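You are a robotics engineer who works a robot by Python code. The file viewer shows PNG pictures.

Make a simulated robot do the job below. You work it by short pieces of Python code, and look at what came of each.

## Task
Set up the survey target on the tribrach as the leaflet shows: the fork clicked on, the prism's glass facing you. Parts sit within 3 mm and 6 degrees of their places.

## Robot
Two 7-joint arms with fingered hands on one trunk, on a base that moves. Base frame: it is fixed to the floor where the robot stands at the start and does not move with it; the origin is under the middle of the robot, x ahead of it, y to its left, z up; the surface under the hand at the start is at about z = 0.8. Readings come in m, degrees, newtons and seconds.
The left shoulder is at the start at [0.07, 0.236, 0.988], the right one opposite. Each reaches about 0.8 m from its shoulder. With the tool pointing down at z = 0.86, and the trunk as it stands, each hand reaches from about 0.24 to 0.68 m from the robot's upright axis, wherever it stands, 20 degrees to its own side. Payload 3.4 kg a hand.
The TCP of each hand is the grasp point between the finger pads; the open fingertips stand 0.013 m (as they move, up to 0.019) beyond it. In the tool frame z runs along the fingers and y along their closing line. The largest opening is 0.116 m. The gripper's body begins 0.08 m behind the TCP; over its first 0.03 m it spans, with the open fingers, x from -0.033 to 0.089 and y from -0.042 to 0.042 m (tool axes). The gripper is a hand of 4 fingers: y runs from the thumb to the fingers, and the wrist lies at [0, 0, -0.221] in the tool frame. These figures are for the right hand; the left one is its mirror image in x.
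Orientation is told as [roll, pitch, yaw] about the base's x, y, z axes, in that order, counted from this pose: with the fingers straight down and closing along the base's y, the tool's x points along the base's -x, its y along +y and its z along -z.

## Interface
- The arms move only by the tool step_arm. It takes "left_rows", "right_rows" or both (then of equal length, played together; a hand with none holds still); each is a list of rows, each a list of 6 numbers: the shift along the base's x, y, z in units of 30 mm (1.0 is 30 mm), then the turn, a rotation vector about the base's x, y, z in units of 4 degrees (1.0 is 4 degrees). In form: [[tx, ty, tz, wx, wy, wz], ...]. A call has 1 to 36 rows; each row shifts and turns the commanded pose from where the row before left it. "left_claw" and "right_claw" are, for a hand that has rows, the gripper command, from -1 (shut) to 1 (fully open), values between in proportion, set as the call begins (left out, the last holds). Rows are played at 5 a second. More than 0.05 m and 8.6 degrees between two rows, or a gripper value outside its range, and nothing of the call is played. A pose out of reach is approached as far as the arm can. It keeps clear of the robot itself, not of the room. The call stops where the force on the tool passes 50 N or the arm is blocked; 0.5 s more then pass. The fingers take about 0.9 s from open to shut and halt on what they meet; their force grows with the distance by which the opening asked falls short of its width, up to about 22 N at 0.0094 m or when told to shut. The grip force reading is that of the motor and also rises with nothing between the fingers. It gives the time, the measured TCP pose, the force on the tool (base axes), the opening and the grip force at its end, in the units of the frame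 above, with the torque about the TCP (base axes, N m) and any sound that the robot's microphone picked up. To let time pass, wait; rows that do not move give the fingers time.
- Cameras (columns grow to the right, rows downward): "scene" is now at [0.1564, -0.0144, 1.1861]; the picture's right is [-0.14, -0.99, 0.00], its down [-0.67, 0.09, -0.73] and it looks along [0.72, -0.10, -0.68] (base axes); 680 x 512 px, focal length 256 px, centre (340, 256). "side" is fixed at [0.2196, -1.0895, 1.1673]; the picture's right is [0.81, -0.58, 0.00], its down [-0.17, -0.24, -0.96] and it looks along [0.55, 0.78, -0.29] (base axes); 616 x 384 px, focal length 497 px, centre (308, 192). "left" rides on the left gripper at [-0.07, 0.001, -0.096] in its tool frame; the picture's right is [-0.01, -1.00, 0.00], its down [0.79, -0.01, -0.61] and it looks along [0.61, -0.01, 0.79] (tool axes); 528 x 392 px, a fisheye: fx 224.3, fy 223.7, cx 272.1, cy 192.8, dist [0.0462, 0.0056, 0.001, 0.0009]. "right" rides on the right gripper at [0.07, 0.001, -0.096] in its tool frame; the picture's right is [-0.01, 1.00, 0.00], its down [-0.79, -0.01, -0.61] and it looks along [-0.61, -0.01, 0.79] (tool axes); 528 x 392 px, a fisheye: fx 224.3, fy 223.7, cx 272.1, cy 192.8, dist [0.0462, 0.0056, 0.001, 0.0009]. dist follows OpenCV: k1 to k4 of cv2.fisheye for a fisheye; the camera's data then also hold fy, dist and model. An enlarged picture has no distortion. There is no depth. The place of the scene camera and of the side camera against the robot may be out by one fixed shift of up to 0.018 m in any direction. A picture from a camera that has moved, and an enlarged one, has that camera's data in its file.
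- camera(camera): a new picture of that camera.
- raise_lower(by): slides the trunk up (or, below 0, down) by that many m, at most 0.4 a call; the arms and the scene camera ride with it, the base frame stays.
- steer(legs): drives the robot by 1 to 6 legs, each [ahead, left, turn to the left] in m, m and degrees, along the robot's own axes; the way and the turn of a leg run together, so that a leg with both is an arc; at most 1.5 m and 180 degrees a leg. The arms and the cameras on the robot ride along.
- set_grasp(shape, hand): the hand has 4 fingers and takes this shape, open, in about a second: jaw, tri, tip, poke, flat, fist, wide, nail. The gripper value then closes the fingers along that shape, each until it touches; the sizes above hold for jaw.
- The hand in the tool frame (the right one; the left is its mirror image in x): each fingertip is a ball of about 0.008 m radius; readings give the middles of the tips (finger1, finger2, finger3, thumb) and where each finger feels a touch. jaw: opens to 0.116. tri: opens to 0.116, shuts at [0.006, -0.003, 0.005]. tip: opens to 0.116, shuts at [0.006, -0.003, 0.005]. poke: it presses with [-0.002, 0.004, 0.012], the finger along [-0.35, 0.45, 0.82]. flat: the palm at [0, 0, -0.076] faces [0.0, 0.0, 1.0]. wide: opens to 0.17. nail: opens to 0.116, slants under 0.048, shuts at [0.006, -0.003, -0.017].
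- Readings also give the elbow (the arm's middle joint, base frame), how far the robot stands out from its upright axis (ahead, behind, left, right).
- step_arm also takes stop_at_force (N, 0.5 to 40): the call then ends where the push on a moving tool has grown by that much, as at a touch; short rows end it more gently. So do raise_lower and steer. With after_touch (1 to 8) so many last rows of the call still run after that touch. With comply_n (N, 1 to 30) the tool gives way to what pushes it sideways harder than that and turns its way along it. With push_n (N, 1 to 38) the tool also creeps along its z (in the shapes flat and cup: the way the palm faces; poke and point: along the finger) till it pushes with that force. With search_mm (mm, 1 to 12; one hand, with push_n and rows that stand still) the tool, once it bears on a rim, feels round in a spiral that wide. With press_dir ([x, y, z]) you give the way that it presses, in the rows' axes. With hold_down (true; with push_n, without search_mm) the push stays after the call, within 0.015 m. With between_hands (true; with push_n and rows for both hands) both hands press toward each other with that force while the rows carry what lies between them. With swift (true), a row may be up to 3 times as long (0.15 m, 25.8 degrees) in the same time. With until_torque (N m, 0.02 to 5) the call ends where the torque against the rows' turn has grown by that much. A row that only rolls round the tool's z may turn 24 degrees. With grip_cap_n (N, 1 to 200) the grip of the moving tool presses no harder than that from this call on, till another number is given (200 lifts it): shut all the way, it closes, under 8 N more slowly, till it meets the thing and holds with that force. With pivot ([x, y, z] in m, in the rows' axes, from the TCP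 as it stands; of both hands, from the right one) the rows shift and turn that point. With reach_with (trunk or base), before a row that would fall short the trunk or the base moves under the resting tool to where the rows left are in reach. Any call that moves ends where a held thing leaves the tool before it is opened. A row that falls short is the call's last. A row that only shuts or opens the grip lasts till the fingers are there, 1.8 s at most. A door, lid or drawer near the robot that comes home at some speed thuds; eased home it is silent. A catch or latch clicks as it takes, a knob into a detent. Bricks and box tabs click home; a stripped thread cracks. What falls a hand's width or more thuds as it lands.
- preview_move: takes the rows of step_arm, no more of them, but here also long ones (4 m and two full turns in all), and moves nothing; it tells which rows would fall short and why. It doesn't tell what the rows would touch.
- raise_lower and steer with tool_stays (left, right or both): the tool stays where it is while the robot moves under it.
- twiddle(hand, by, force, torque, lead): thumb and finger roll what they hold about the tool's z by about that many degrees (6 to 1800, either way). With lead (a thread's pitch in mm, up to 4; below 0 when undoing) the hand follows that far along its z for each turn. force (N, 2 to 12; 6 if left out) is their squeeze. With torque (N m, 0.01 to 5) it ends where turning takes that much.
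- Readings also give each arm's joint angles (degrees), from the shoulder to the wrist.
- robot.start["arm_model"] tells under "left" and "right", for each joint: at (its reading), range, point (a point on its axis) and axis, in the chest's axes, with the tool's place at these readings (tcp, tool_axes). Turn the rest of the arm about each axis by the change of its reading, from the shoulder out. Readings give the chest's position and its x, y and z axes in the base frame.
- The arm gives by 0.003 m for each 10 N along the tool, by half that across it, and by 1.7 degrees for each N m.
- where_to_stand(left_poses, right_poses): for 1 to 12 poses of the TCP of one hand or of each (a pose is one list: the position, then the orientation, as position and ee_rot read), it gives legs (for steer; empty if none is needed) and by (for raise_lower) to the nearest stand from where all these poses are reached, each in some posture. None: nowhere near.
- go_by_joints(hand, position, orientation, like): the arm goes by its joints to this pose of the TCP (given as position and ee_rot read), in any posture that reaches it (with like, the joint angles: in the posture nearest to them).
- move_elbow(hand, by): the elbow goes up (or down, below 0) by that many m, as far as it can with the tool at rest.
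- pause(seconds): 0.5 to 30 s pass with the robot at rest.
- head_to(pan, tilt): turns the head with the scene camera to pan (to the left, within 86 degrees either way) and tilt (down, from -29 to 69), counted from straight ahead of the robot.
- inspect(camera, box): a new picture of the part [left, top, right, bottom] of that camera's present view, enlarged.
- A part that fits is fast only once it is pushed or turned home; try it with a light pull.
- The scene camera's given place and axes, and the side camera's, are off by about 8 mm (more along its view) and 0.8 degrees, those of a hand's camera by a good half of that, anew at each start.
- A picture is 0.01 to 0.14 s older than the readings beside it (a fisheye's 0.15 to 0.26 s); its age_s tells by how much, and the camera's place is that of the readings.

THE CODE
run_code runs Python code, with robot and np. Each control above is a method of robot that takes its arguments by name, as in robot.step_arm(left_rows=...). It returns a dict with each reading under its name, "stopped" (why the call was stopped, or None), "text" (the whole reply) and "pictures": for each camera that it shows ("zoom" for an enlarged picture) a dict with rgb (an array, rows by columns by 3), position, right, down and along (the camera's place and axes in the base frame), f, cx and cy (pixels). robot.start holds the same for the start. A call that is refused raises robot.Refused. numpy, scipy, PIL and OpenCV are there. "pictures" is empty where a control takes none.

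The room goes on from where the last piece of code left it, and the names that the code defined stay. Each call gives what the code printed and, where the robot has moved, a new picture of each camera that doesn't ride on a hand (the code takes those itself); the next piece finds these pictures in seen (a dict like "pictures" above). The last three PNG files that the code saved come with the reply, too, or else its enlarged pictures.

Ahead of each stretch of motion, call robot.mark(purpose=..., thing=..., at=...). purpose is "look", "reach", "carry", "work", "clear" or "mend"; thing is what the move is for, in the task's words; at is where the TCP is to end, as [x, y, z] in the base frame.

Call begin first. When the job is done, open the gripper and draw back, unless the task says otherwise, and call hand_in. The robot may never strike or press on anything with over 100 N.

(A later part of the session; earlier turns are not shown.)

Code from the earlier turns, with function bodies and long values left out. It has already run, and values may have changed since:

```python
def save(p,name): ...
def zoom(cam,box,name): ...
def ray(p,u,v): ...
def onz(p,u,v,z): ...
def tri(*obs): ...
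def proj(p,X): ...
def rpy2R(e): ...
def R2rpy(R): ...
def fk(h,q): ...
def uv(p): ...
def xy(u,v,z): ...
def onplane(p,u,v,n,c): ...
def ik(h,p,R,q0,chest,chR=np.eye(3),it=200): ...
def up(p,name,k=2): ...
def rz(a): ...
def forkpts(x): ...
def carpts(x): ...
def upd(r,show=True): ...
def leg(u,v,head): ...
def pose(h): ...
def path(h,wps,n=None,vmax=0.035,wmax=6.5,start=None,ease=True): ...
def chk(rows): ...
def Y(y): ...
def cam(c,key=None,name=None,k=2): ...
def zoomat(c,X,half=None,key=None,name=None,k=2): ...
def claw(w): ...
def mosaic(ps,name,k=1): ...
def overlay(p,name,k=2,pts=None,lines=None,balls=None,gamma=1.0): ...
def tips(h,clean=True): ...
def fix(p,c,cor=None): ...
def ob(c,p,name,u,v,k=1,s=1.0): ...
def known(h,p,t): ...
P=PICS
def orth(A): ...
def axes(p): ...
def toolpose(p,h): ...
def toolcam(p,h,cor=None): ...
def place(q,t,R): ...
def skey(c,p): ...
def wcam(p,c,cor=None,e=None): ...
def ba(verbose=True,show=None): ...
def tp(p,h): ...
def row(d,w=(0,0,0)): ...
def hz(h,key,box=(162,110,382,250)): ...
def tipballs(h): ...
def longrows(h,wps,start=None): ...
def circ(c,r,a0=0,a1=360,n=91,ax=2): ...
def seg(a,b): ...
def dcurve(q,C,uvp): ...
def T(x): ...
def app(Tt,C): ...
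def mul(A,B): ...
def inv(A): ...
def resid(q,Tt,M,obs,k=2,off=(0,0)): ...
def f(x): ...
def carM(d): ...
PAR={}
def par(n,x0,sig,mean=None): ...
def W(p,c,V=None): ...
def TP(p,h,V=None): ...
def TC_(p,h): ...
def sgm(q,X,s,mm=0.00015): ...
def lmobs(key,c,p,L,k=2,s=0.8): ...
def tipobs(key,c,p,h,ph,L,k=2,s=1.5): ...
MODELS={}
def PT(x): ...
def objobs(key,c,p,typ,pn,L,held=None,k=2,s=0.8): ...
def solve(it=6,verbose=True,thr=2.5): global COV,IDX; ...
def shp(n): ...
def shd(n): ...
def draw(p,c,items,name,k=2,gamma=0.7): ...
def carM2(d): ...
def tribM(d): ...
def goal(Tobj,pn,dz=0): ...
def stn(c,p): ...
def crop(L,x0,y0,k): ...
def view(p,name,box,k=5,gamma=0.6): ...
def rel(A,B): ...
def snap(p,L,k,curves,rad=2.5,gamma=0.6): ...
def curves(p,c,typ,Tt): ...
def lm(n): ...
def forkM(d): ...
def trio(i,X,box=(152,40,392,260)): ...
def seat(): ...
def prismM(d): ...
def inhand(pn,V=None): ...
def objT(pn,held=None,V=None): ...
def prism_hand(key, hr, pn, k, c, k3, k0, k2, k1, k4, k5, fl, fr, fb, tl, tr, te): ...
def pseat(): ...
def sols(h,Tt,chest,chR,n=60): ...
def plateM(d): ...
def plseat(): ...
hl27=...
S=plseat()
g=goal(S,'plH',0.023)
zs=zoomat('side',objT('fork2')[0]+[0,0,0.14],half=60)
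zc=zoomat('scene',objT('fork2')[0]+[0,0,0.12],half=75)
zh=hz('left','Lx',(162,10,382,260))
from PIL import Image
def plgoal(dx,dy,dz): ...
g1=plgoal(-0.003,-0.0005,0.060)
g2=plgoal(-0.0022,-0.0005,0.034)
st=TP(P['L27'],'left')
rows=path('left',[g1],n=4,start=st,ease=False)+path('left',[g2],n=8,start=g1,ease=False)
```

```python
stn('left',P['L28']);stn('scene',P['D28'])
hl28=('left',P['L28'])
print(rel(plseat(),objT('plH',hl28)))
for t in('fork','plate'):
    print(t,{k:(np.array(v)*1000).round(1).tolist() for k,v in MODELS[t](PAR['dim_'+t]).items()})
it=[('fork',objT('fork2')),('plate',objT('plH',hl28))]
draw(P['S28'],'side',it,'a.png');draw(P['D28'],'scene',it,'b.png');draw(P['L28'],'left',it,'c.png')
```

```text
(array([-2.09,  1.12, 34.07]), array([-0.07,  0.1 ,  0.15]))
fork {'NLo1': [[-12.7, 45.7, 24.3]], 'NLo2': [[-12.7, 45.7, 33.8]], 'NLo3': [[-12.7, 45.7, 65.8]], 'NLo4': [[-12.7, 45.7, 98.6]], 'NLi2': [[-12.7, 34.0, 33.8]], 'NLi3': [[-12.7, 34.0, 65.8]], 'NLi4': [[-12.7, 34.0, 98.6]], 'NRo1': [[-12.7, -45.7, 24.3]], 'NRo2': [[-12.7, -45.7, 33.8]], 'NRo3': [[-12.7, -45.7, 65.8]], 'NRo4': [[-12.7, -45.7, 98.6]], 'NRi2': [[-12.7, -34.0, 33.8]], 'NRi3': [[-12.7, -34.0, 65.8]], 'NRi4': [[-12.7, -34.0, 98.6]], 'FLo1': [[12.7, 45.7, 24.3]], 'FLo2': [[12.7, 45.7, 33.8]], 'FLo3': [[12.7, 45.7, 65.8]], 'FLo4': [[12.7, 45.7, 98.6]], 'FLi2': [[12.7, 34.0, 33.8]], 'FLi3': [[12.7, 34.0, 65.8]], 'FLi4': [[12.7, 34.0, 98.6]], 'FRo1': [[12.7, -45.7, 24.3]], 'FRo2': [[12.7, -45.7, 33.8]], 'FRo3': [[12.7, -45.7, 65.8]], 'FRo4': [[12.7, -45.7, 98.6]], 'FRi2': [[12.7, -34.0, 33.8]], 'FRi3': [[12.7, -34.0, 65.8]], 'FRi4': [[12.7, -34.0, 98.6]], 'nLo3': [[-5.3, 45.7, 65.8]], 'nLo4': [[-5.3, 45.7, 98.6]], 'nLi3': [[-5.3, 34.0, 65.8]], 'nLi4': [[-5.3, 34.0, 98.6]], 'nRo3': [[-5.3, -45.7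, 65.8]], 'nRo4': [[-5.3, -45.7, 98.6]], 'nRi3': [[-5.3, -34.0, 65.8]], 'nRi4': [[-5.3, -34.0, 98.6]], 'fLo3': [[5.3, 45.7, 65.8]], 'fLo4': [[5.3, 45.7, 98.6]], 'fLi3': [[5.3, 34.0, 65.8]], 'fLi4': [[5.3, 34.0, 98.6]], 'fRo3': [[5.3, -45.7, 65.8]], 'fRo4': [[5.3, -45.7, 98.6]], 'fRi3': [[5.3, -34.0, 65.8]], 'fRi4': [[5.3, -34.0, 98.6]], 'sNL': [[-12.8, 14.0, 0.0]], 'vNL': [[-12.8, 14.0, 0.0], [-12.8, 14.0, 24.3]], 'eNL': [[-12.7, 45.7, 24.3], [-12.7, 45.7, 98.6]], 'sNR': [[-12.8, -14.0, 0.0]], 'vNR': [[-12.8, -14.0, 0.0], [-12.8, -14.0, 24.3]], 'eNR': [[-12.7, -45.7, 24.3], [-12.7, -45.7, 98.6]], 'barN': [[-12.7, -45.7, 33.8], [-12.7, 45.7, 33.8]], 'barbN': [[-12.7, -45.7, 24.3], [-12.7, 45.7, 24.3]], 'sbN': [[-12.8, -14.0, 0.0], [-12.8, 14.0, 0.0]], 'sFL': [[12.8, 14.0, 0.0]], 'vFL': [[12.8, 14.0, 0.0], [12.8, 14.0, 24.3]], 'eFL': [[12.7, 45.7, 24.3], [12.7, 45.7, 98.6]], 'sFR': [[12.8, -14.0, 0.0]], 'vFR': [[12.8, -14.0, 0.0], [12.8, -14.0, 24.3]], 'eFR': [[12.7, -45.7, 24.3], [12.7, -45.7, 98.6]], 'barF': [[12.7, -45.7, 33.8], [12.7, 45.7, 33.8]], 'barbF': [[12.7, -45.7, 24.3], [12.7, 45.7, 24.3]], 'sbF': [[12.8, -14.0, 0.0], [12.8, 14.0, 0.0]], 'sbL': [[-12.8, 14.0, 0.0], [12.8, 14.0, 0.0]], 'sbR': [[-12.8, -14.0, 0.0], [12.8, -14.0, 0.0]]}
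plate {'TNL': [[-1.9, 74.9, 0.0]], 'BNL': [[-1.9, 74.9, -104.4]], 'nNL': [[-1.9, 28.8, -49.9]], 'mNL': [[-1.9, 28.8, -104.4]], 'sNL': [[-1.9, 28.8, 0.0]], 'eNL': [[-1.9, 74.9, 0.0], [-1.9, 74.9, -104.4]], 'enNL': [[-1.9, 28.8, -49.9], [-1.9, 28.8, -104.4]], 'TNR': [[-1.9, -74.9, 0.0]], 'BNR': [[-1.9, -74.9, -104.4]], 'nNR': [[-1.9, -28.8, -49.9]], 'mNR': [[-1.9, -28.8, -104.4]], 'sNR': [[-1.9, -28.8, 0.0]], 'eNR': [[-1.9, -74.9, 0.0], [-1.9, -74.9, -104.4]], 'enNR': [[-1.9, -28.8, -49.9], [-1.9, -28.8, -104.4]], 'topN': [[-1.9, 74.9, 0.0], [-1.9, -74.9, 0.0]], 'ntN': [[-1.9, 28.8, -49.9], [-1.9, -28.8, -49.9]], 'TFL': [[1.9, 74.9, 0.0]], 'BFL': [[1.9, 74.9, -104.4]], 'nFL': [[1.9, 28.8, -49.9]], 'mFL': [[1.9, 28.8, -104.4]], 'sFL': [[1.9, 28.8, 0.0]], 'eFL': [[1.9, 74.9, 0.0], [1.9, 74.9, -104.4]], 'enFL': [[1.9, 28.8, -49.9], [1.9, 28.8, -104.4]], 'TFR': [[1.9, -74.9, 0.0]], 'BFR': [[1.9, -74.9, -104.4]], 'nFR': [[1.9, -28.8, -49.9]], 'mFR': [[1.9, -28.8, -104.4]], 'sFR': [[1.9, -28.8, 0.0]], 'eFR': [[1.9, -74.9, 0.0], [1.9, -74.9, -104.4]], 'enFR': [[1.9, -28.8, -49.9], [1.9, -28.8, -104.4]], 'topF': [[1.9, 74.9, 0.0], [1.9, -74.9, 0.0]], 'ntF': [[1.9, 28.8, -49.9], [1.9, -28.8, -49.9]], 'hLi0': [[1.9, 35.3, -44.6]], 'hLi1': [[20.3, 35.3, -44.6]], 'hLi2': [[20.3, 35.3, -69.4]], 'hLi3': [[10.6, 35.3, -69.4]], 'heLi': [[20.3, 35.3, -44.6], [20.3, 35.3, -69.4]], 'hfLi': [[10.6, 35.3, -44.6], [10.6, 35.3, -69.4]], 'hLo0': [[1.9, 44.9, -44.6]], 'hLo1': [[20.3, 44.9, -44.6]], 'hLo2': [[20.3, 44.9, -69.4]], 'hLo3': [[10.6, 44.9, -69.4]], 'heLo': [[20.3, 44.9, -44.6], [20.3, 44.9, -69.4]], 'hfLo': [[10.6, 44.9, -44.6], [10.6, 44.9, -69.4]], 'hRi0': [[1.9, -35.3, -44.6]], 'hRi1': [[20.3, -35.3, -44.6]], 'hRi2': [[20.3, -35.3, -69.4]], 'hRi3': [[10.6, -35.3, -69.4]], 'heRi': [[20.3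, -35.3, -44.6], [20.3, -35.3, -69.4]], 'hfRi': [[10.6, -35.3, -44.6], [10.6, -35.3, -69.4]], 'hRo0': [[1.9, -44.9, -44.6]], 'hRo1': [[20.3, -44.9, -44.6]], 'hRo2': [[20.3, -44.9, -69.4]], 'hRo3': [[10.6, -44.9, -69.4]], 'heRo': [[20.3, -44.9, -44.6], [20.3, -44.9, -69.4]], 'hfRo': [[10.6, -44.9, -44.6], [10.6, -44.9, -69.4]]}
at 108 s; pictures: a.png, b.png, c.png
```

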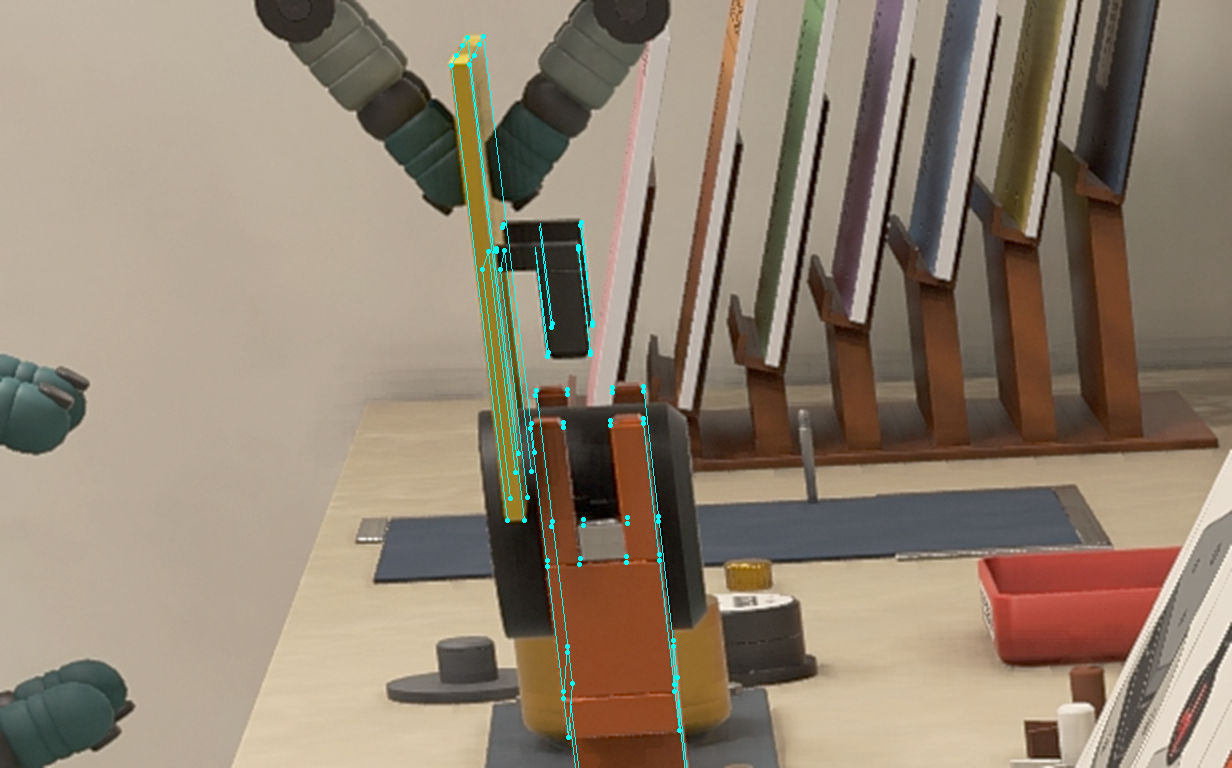

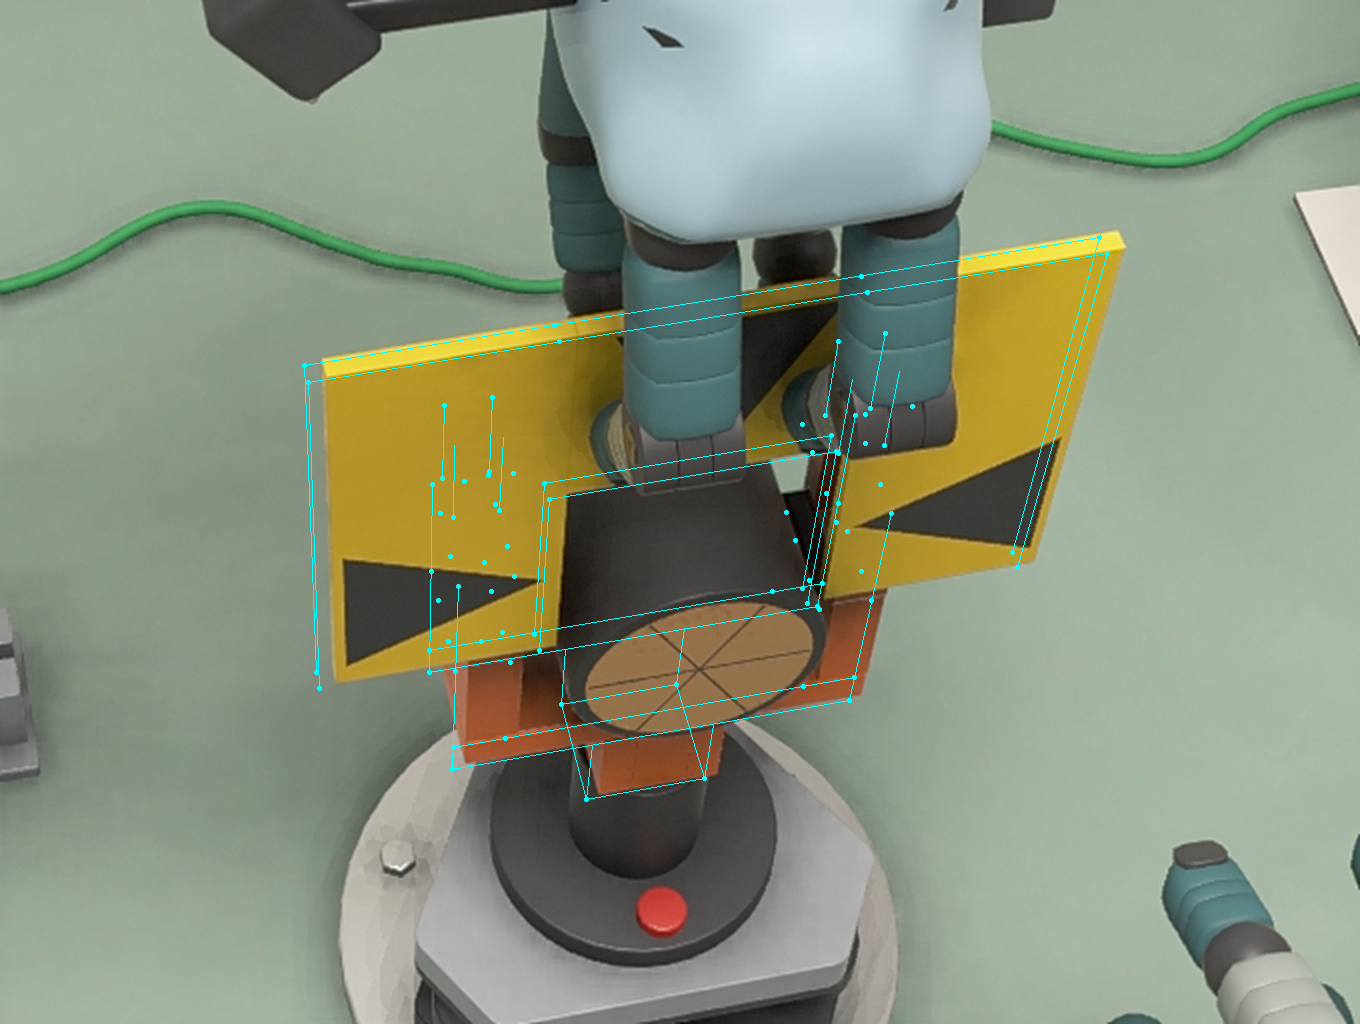

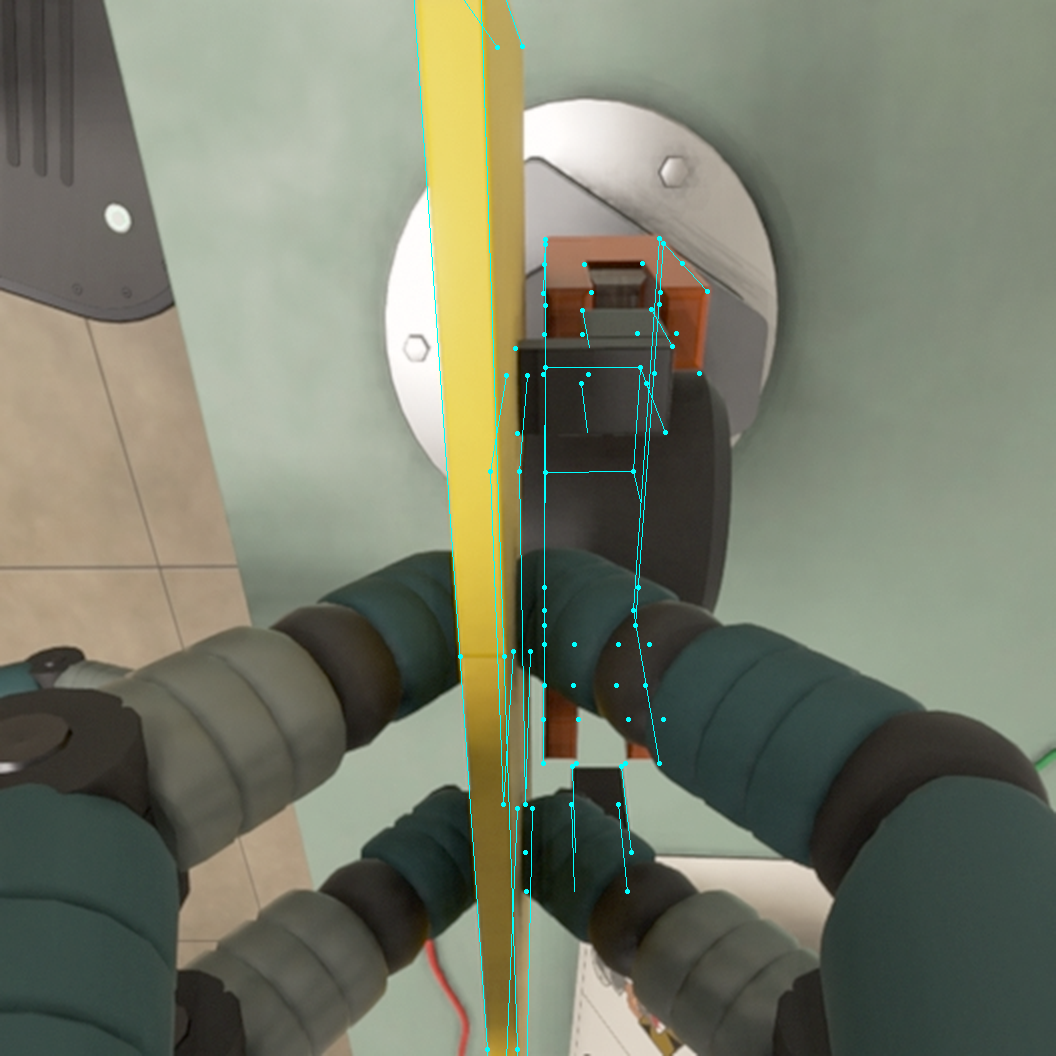

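```python
objobs('D28p','scene',P['D28'],'plate','plH',[('TNL',327,376),('TNR',1126,247),('BNL',338,682),('BNR',1034,561),('nNL',567,494),('mNL',556,645),('mNR',826,598),('TFL',323,359),('TFR',1118,231)],held=hl28)
objobs('D28f','scene',P['D28'],'fork','fork2',[('NLo1',467,764),('NLo2',466,742),('NRo1',861,694),('NRo2',866,672),('sNL',599,794),('sNR',718,773)])
objobs('S28p','side',P['S28'],'plate','plH',[('TNR',450,65),('TFR',468,64),('BNR',507,520),('BFR',525,519),('TFL',482,36)],held=hl28)
objobs('S28f','side',P['S28'],'fork','fork2',[('NRo3',548,567),('FRo3',660,562),('NRo1',568,737),('FRo1',680,733)])
objobs('L28f','left',P['L28'],'fork','fork2',[('NLo1',546,237),('FLo1',660,237),('FLo4',710,290),('NRi4',544,758),('NLo4',544,290)])
solve(4)
print(rel(plseat(),objT('plH',hl28)))
print(rel(objT('fork2'),objT('pr1')))
it=[('fork',objT('fork2')),('plate',objT('plH',hl28))]
draw(P['D28'],'scene',it,'b.png')
```

```text
res car_L2 [ 0.6 -0.  -0.   0.6  0.6 -0.8  0.1 -0.3 -0.  -0.8 -1.4 -1.1  0.  -1.2
  0.2 -0.4  1.9  3.4 -1.1  0.2 -0.1  0.2]
  res t_L13 [-0.8  0.7 -0.2  0.  -0.3 -3.2  0.8  0.5]
  res p_S21 [-0.2 -2.3  3.1 -0.8  0.3 -0.9  0.1  0.3  0.2 -1.7]
  res pl_L21 [ 0.5  0.1 -0.4  0.2 -0.2 -0.5 -0.7 -0.5 -0.9 -0.3 -0.1 -0.3 -0.4  0.2
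  0.   0.1  0.5  0.6  0.  -0.3  0.4 -0.4 -0.6  0.4  0.7  5.   0.4  0.4
 -0.4 -0.8  0.8 -0.5]
  res pl_D [ 3.3 -1.1  0.8 -0.3  0.   0.5  0.4  1.4]
  res f_L27 [ 0.   0.6 -0.3  1.   0.1 -0.8 -1.9 -0.8 -0.5 -0.2  3.5  0.5 -1.   0.3
  1.3  0.5]
  res pl_D27 [-0.2 -1.2 -0.5 -0.8  0.4  0.5  0.5  0.7  0.2  1.1 -0.  -7.8  0.7 -0.5
 -1.1 -0.7 -0.3  1. ]
  res pl_S27 [ 0.3 -0.3 -0.6  0.6  0.2 -0.1 -0.5  0.7  0.   0.7  0.2 -0.3 -0.5  0.1
  0.7  0.  -0.4  0.6  4.9 -2.6]
  res L28f [  0.1   0.1   0.1  -0.6  -0.4  -0.8   0.2 -24.1   0.5   0.1]
scene [-3.1 -1.  -0.6] [-0.42  0.64  0.28]
side [ 6.6  4.7 11.2] [-0.12 -0.14  0.35]
left [ 0.5 -0.3  6.1] [-0.11 -0.16  0.16]
right [ 0.3 -2.7 -9.7] [-0.01 -0.2   0.34]
(array([-2.31,  0.72, 34.26]), array([-0.12,  0.07,  0.17]))
(array([ 0.37, -0.82, 71.01]), array([-0.17,  0.07, -0.46]))
at 108 s; pictures: b.png
```

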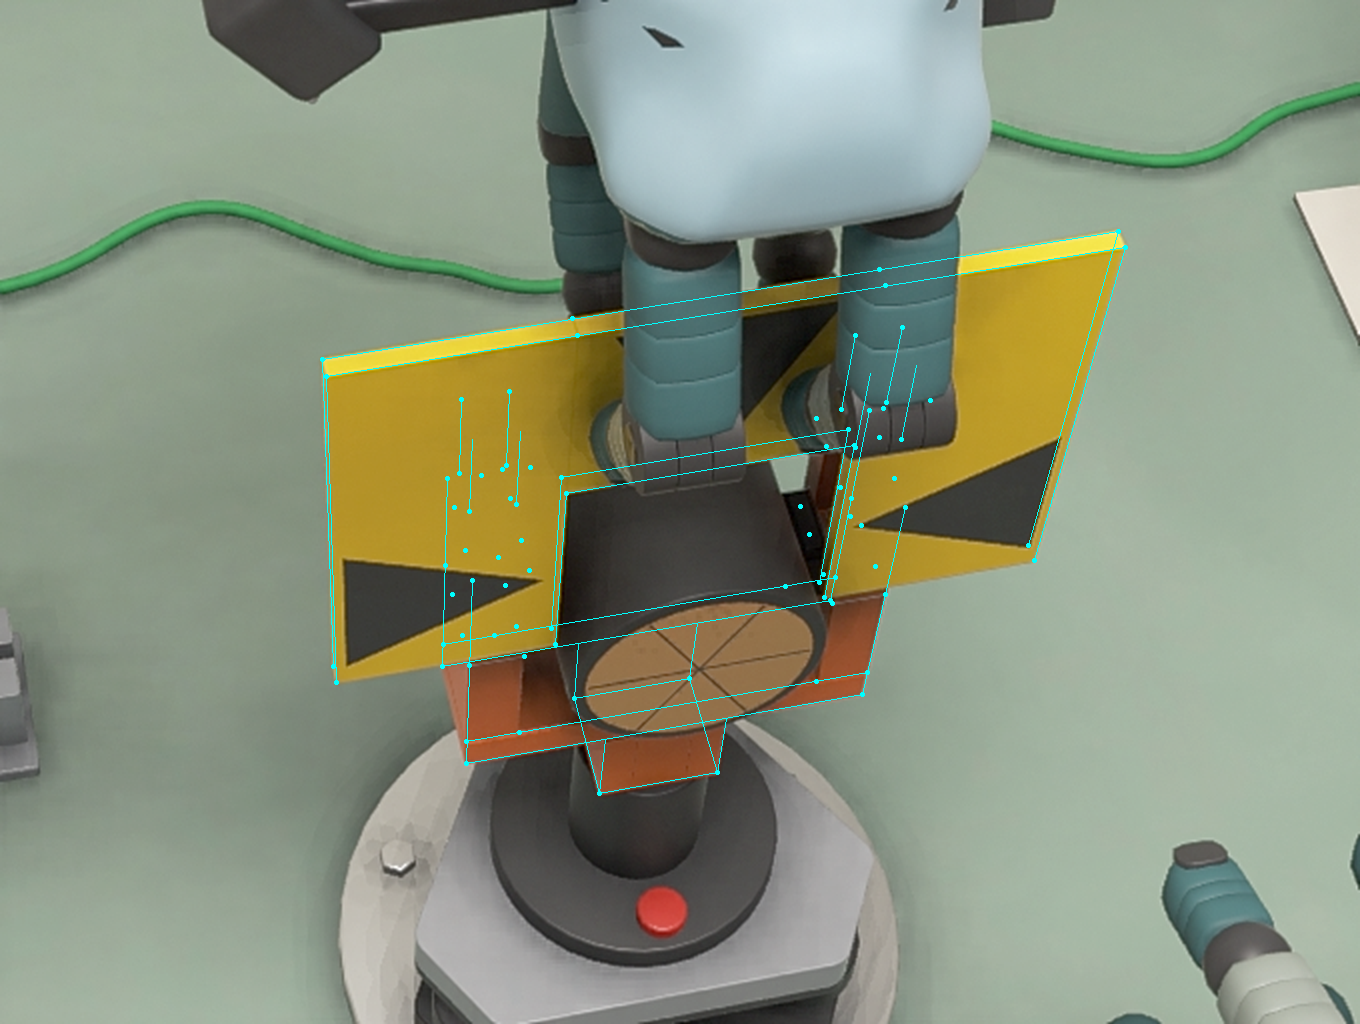

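```python
Rf=plseat()[1]
d=lambda x,y,z: Rf@np.array([x,y,0])/1000+np.array([0,0,z/1000])
rows=[row(d(0.3,-0.7,-0.5)),row(d(0.4,-0.6,-1.0)),row(d(0.4,0,-2)),row(d(0.4,0,-2.5)),row(d(0.4,0,-2.5)),row(d(0.3,0,-2.5)),row(d(0.2,0,-2))]
r=upd(robot.step_arm(left_rows=rows,stop_at_force=3))
def pics(n):
    P['S%d'%n]=zoomat('side',objT('fork2')[0]+[0,0,0.10],half=52)
    P['D%d'%n]=zoomat('scene',objT('fork2')[0]+[0,0,0.09],half=57)
    hz('left','L%d'%n,(182,30,362,260))
    for k,nm in(('S%d'%n,'a'),('D%d'%n,'b'),('L%d'%n,'c')):
        z=P[k];Image.fromarray(z['rgb']).resize((z['rgb'].shape[1]*2,z['rgb'].shape[0]*2),Image.BICUBIC).save(nm+'.png')
    stn('left',P['L%d'%n]);stn('scene',P['D%d'%n])
    print(rel(plseat(),objT('plH',('left',P['L%d'%n]))))
pics(29)
```

```text
stopped: None t 109.4
left [0.6144, 0.4397, 1.0511] uv [0.4766 0.5862 1.0511] [0.9, 0.3, 73.4] F [0.3, -0.1, -1.7] T [0.0, 0.0, -0.05] open 0.0001 22.0 q [83.2, 11.7, -92.0, 75.1, -94.7, 84.8, 81.4] elb [0.4108 0.8857 1.3024]
right [0.4871, 0.3844, 0.9824] uv [0.3684 0.4993 0.9824] [-89.7, 0.1, 74.1] F [-0.1, 0.1, -0.2] T [-0.03, -0.02, 0.02] open 0.0507 0.0 q [34.5, 49.3, -104.1, 108.6, -75.4, -69.5, -55.6] elb [0.0276 0.2907 1.1687]
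base [0.2002, 0.7227, -34.2] [0.0024 0.7499] chest [0.2, 0.7197, 1.3373]
  > left_touch: [[-0.0188, 0.0051, 0.0031], [0.0179, 0.0032, 0.0039], [0.0195, -0.0001, 0.0027], [-0.0188, 0.0009, 0.0042]]
  > left joints allow a turn about the tool's z of: [250.0, -90.0]
(array([ 0.4 , -0.74, 21.21]), array([-0.14, -0.06,  0.12]))
at 109 s; pictures: scene, side, a.png, b.png, c.png
```

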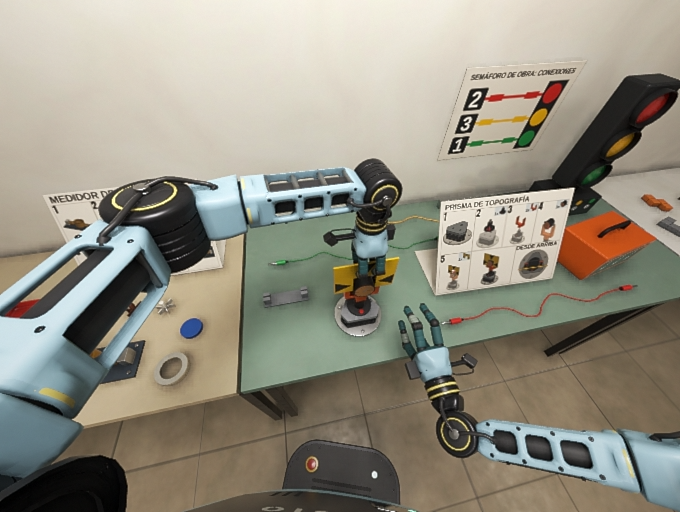

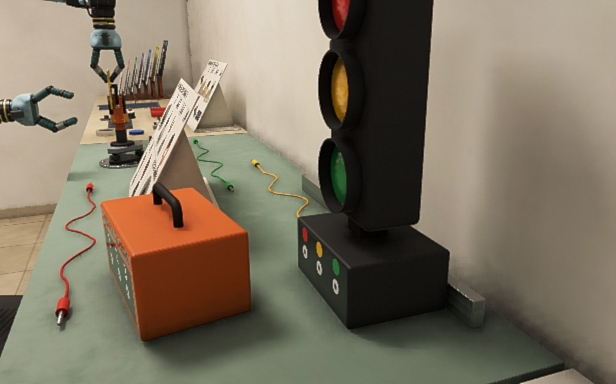

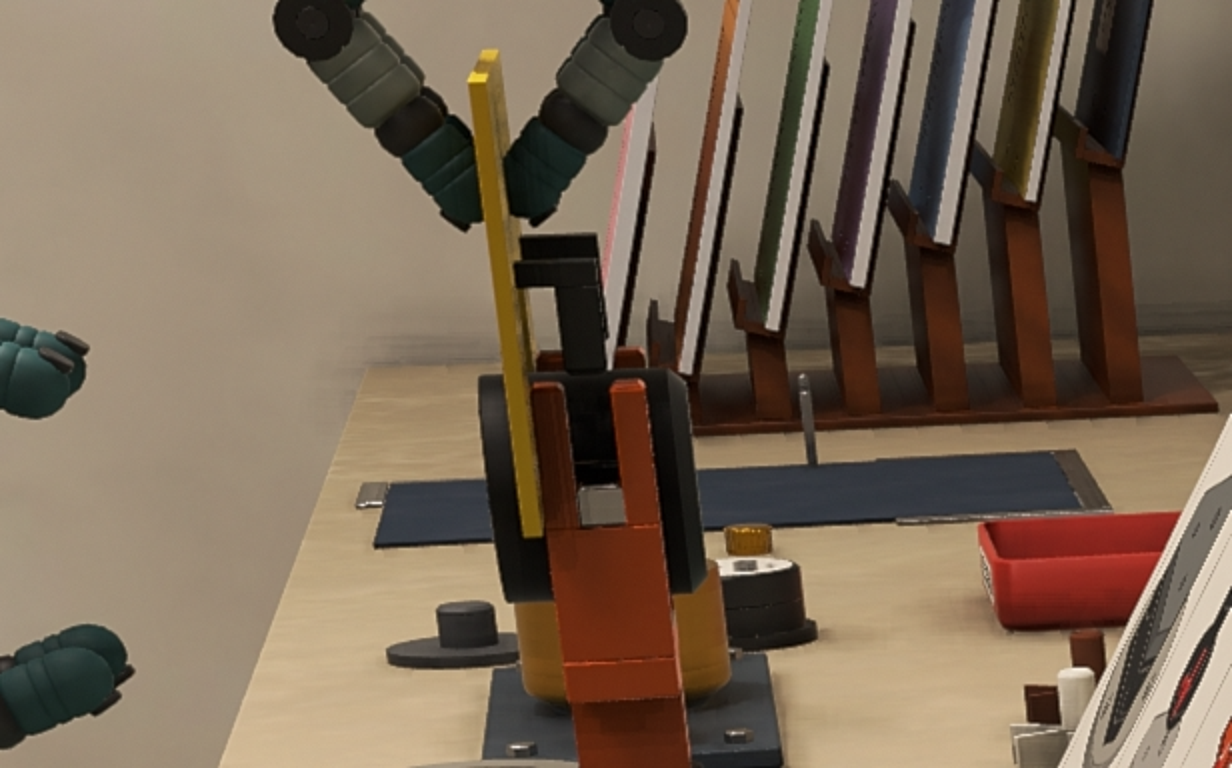

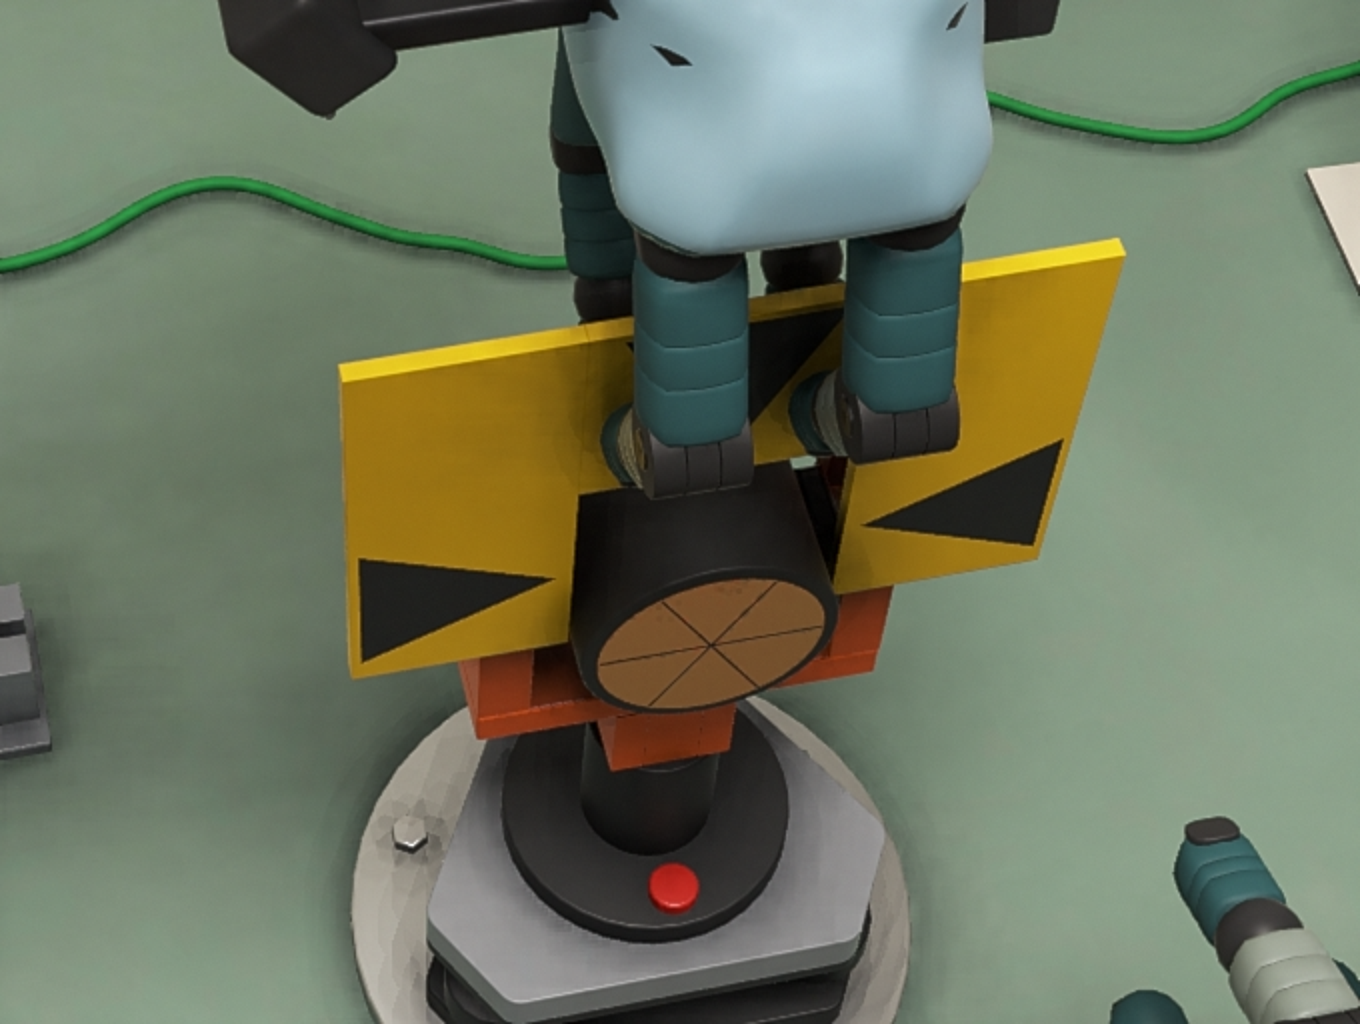

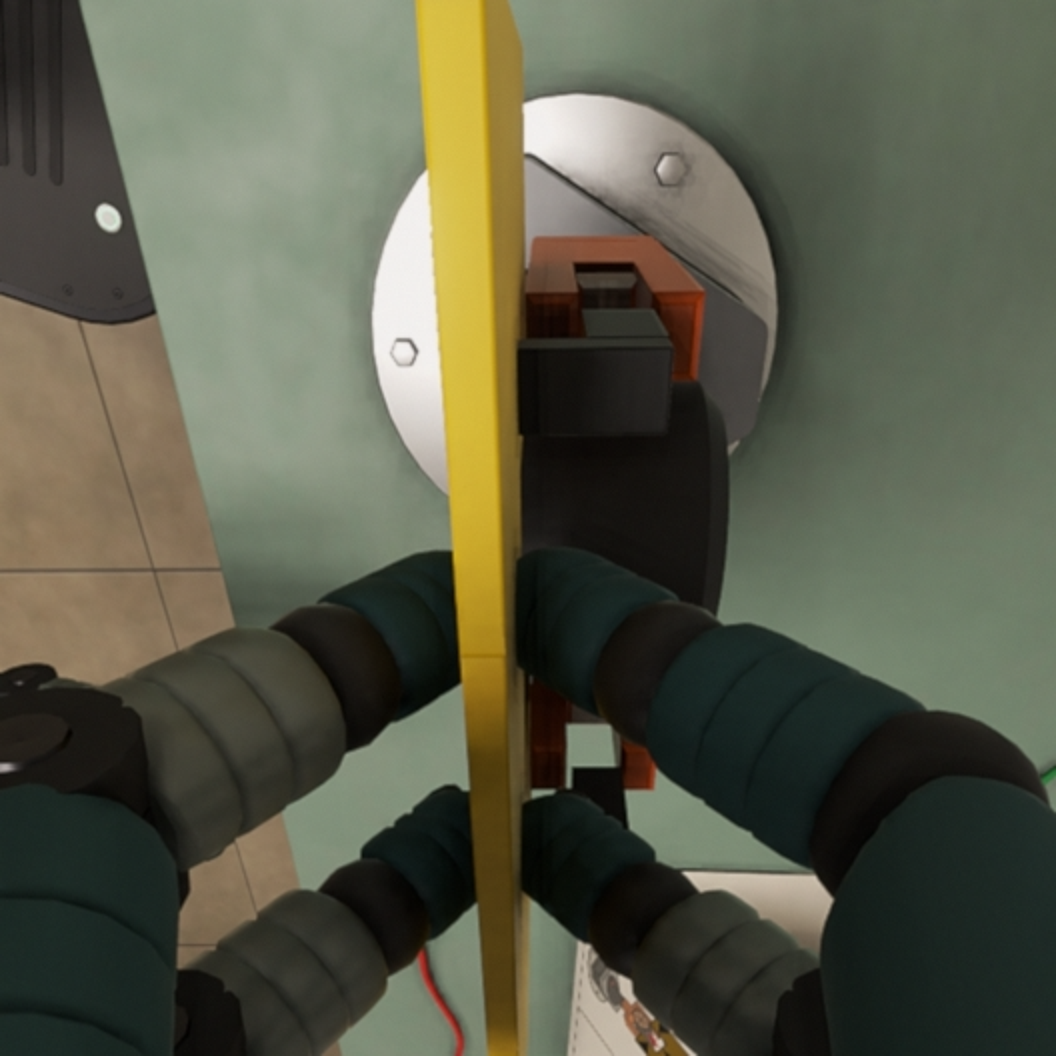

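```python
rows=[row(d(0,0,-1.5))]*3+[row(d(0,0,-2.5))]*5+[row(d(0,0,-1.5))]*2+[row(d(0,0,-1))]*5
r=upd(robot.step_arm(left_rows=rows,stop_at_force=3.5))
pics(30)
```

```text
stopped: stopped in row 15 (left hand): the force on the tool changed by as much as was asked; the commanded pose now lies on the row's line, as far along as the tool got t 112.8
left [0.6151, 0.4405, 1.0289] uv [0.4771 0.5872 1.0289] [0.9, 0.3, 73.4] F [0.9, 0.9, -1.0] T [-0.03, 0.02, -0.07] open 0.0001 22.0 q [81.2, 11.1, -93.2, 73.6, -96.1, 82.7, 80.8] elb [0.4092 0.8817 1.2937]
right [0.4872, 0.3844, 0.9824] uv [0.3685 0.4993 0.9824] [-89.7, 0.1, 74.1] F [0.2, 0.7, -0.3] T [0.01, -0.04, 0.02] open 0.0507 0.1 q [34.6, 49.3, -104.1, 108.6, -75.4, -69.4, -55.5] elb [0.0276 0.2907 1.1687]
base [0.2002, 0.7227, -34.2] [0.0024 0.7499] chest [0.1999, 0.7199, 1.3373]
  > left_touch: [[-0.0198, 0.0055, 0.003], [0.0179, 0.0037, 0.0042], [0.0189, 0.0004, 0.0036], [-0.0186, 0.0004, 0.0038]]
  > left joints allow a turn about the tool's z of: [250.0, -90.0]
  > stopped in row 15 (left hand): the force on the tool changed by as much as was asked; the commanded pose now lies on the row's line, as far along as the tool got
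(array([-0.02, -0.56, -0.72]), array([-0.18, -0.11,  0.1 ]))
at 113 s; pictures: scene, side, a.png, b.png, c.png
```

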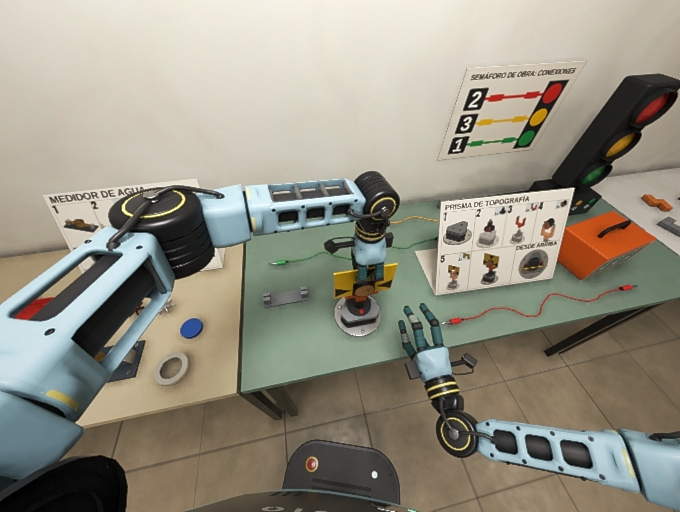

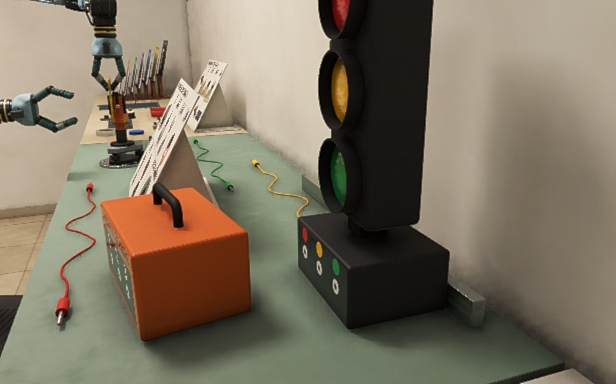

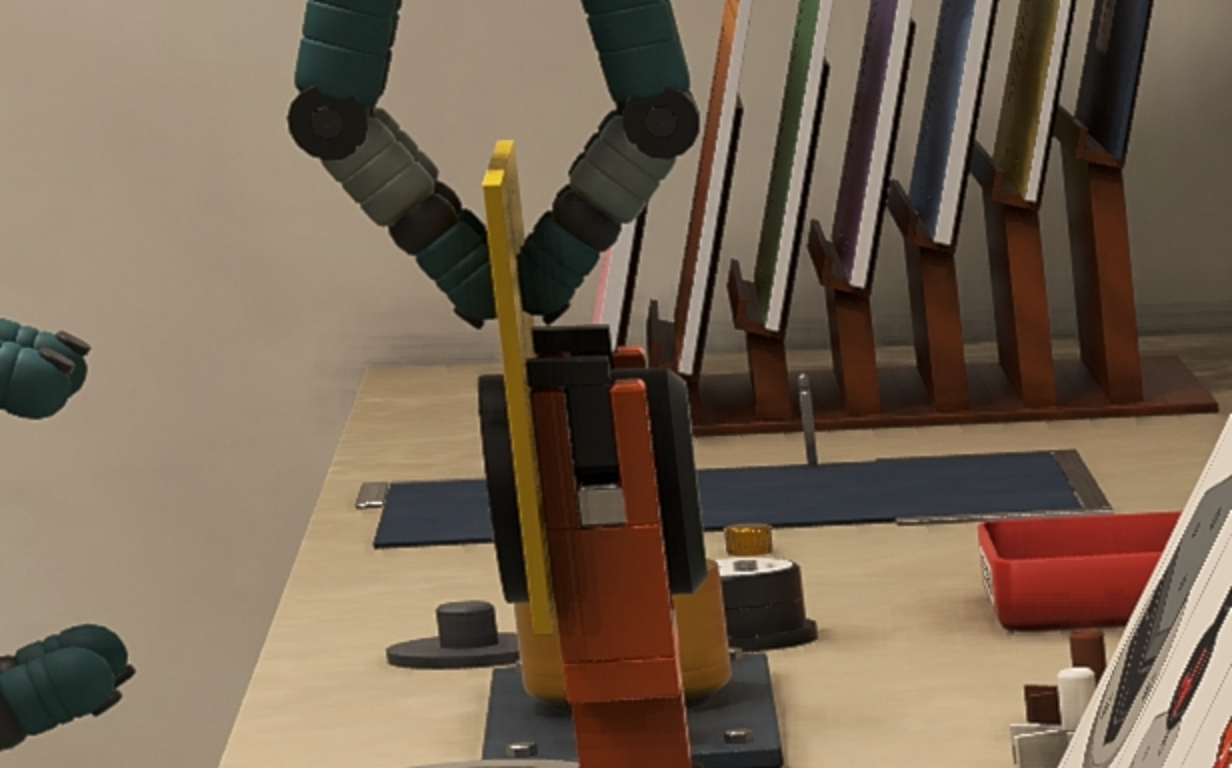

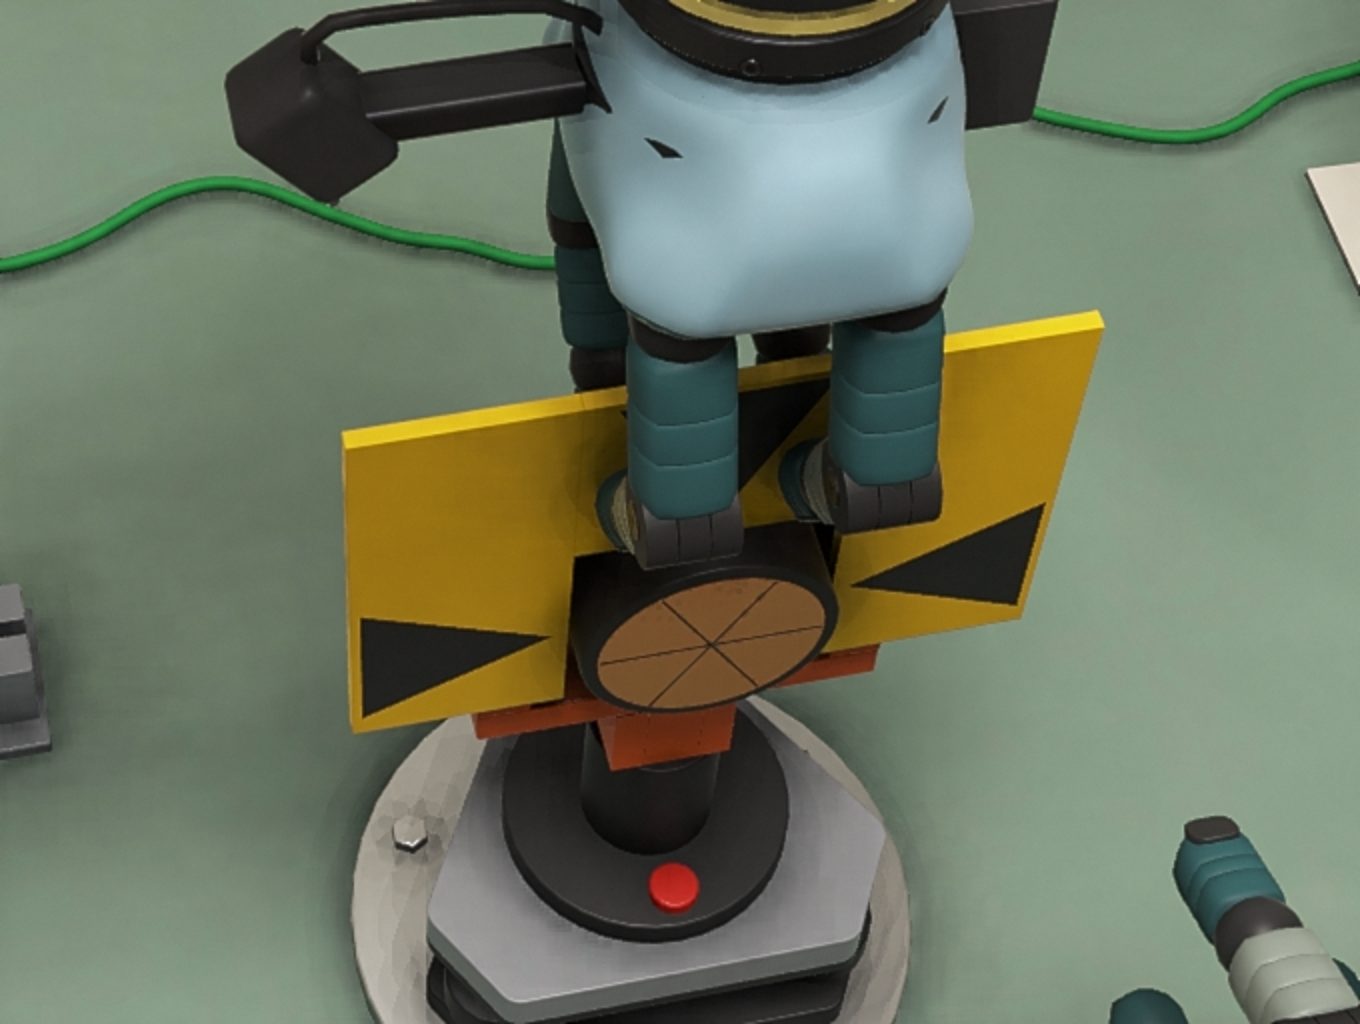

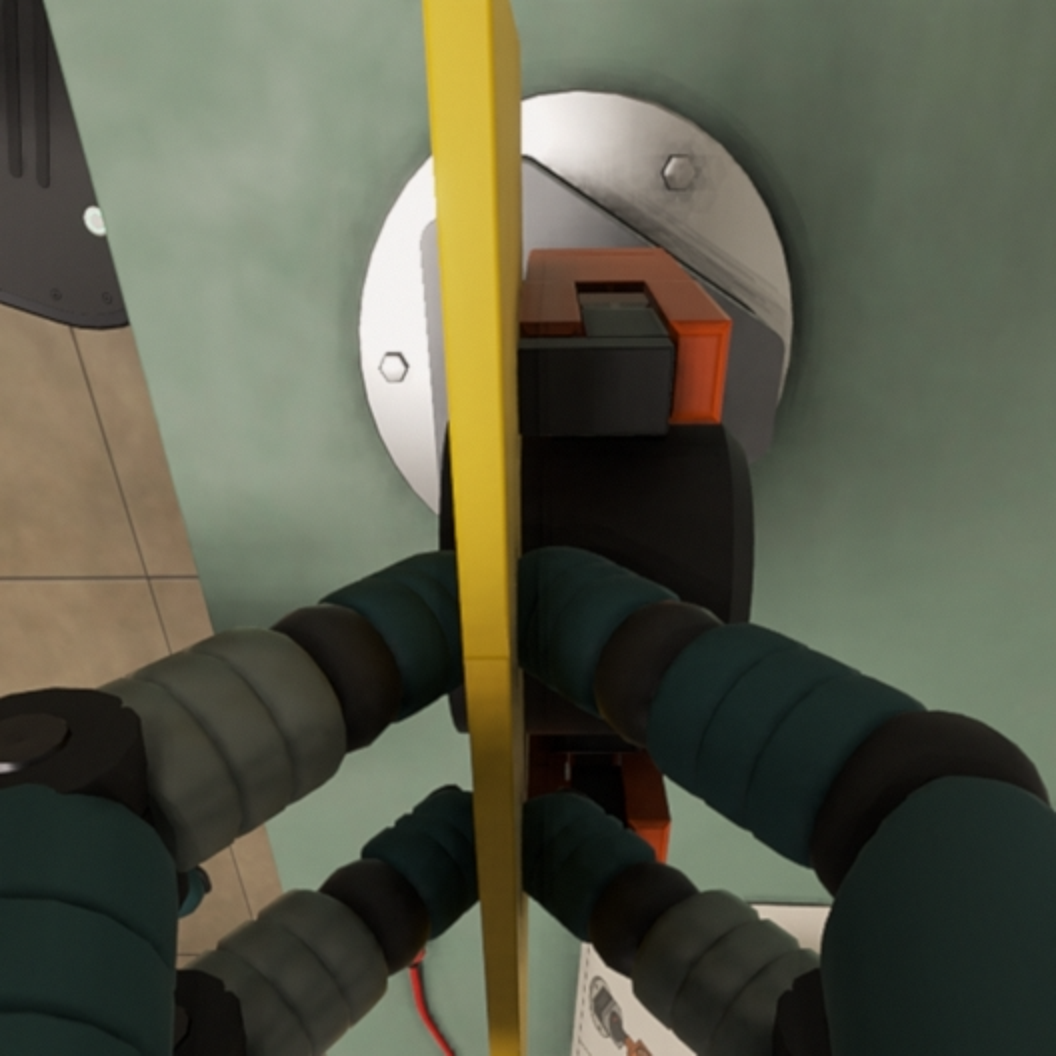

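```python
for box,n in(((432,190,512,250),'a'),((432,240,512,300),'b'),((492,190,592,290),'c')):
    z=robot.inspect(camera='scene',box=list(box))['pictures']['zoom']
    Image.fromarray(z['rgb']).resize((z['rgb'].shape[1]*2,z['rgb'].shape[0]*2),Image.BICUBIC).save(n+'.png')
```

```text
at 113 s; pictures: a.png, b.png, c.png
```

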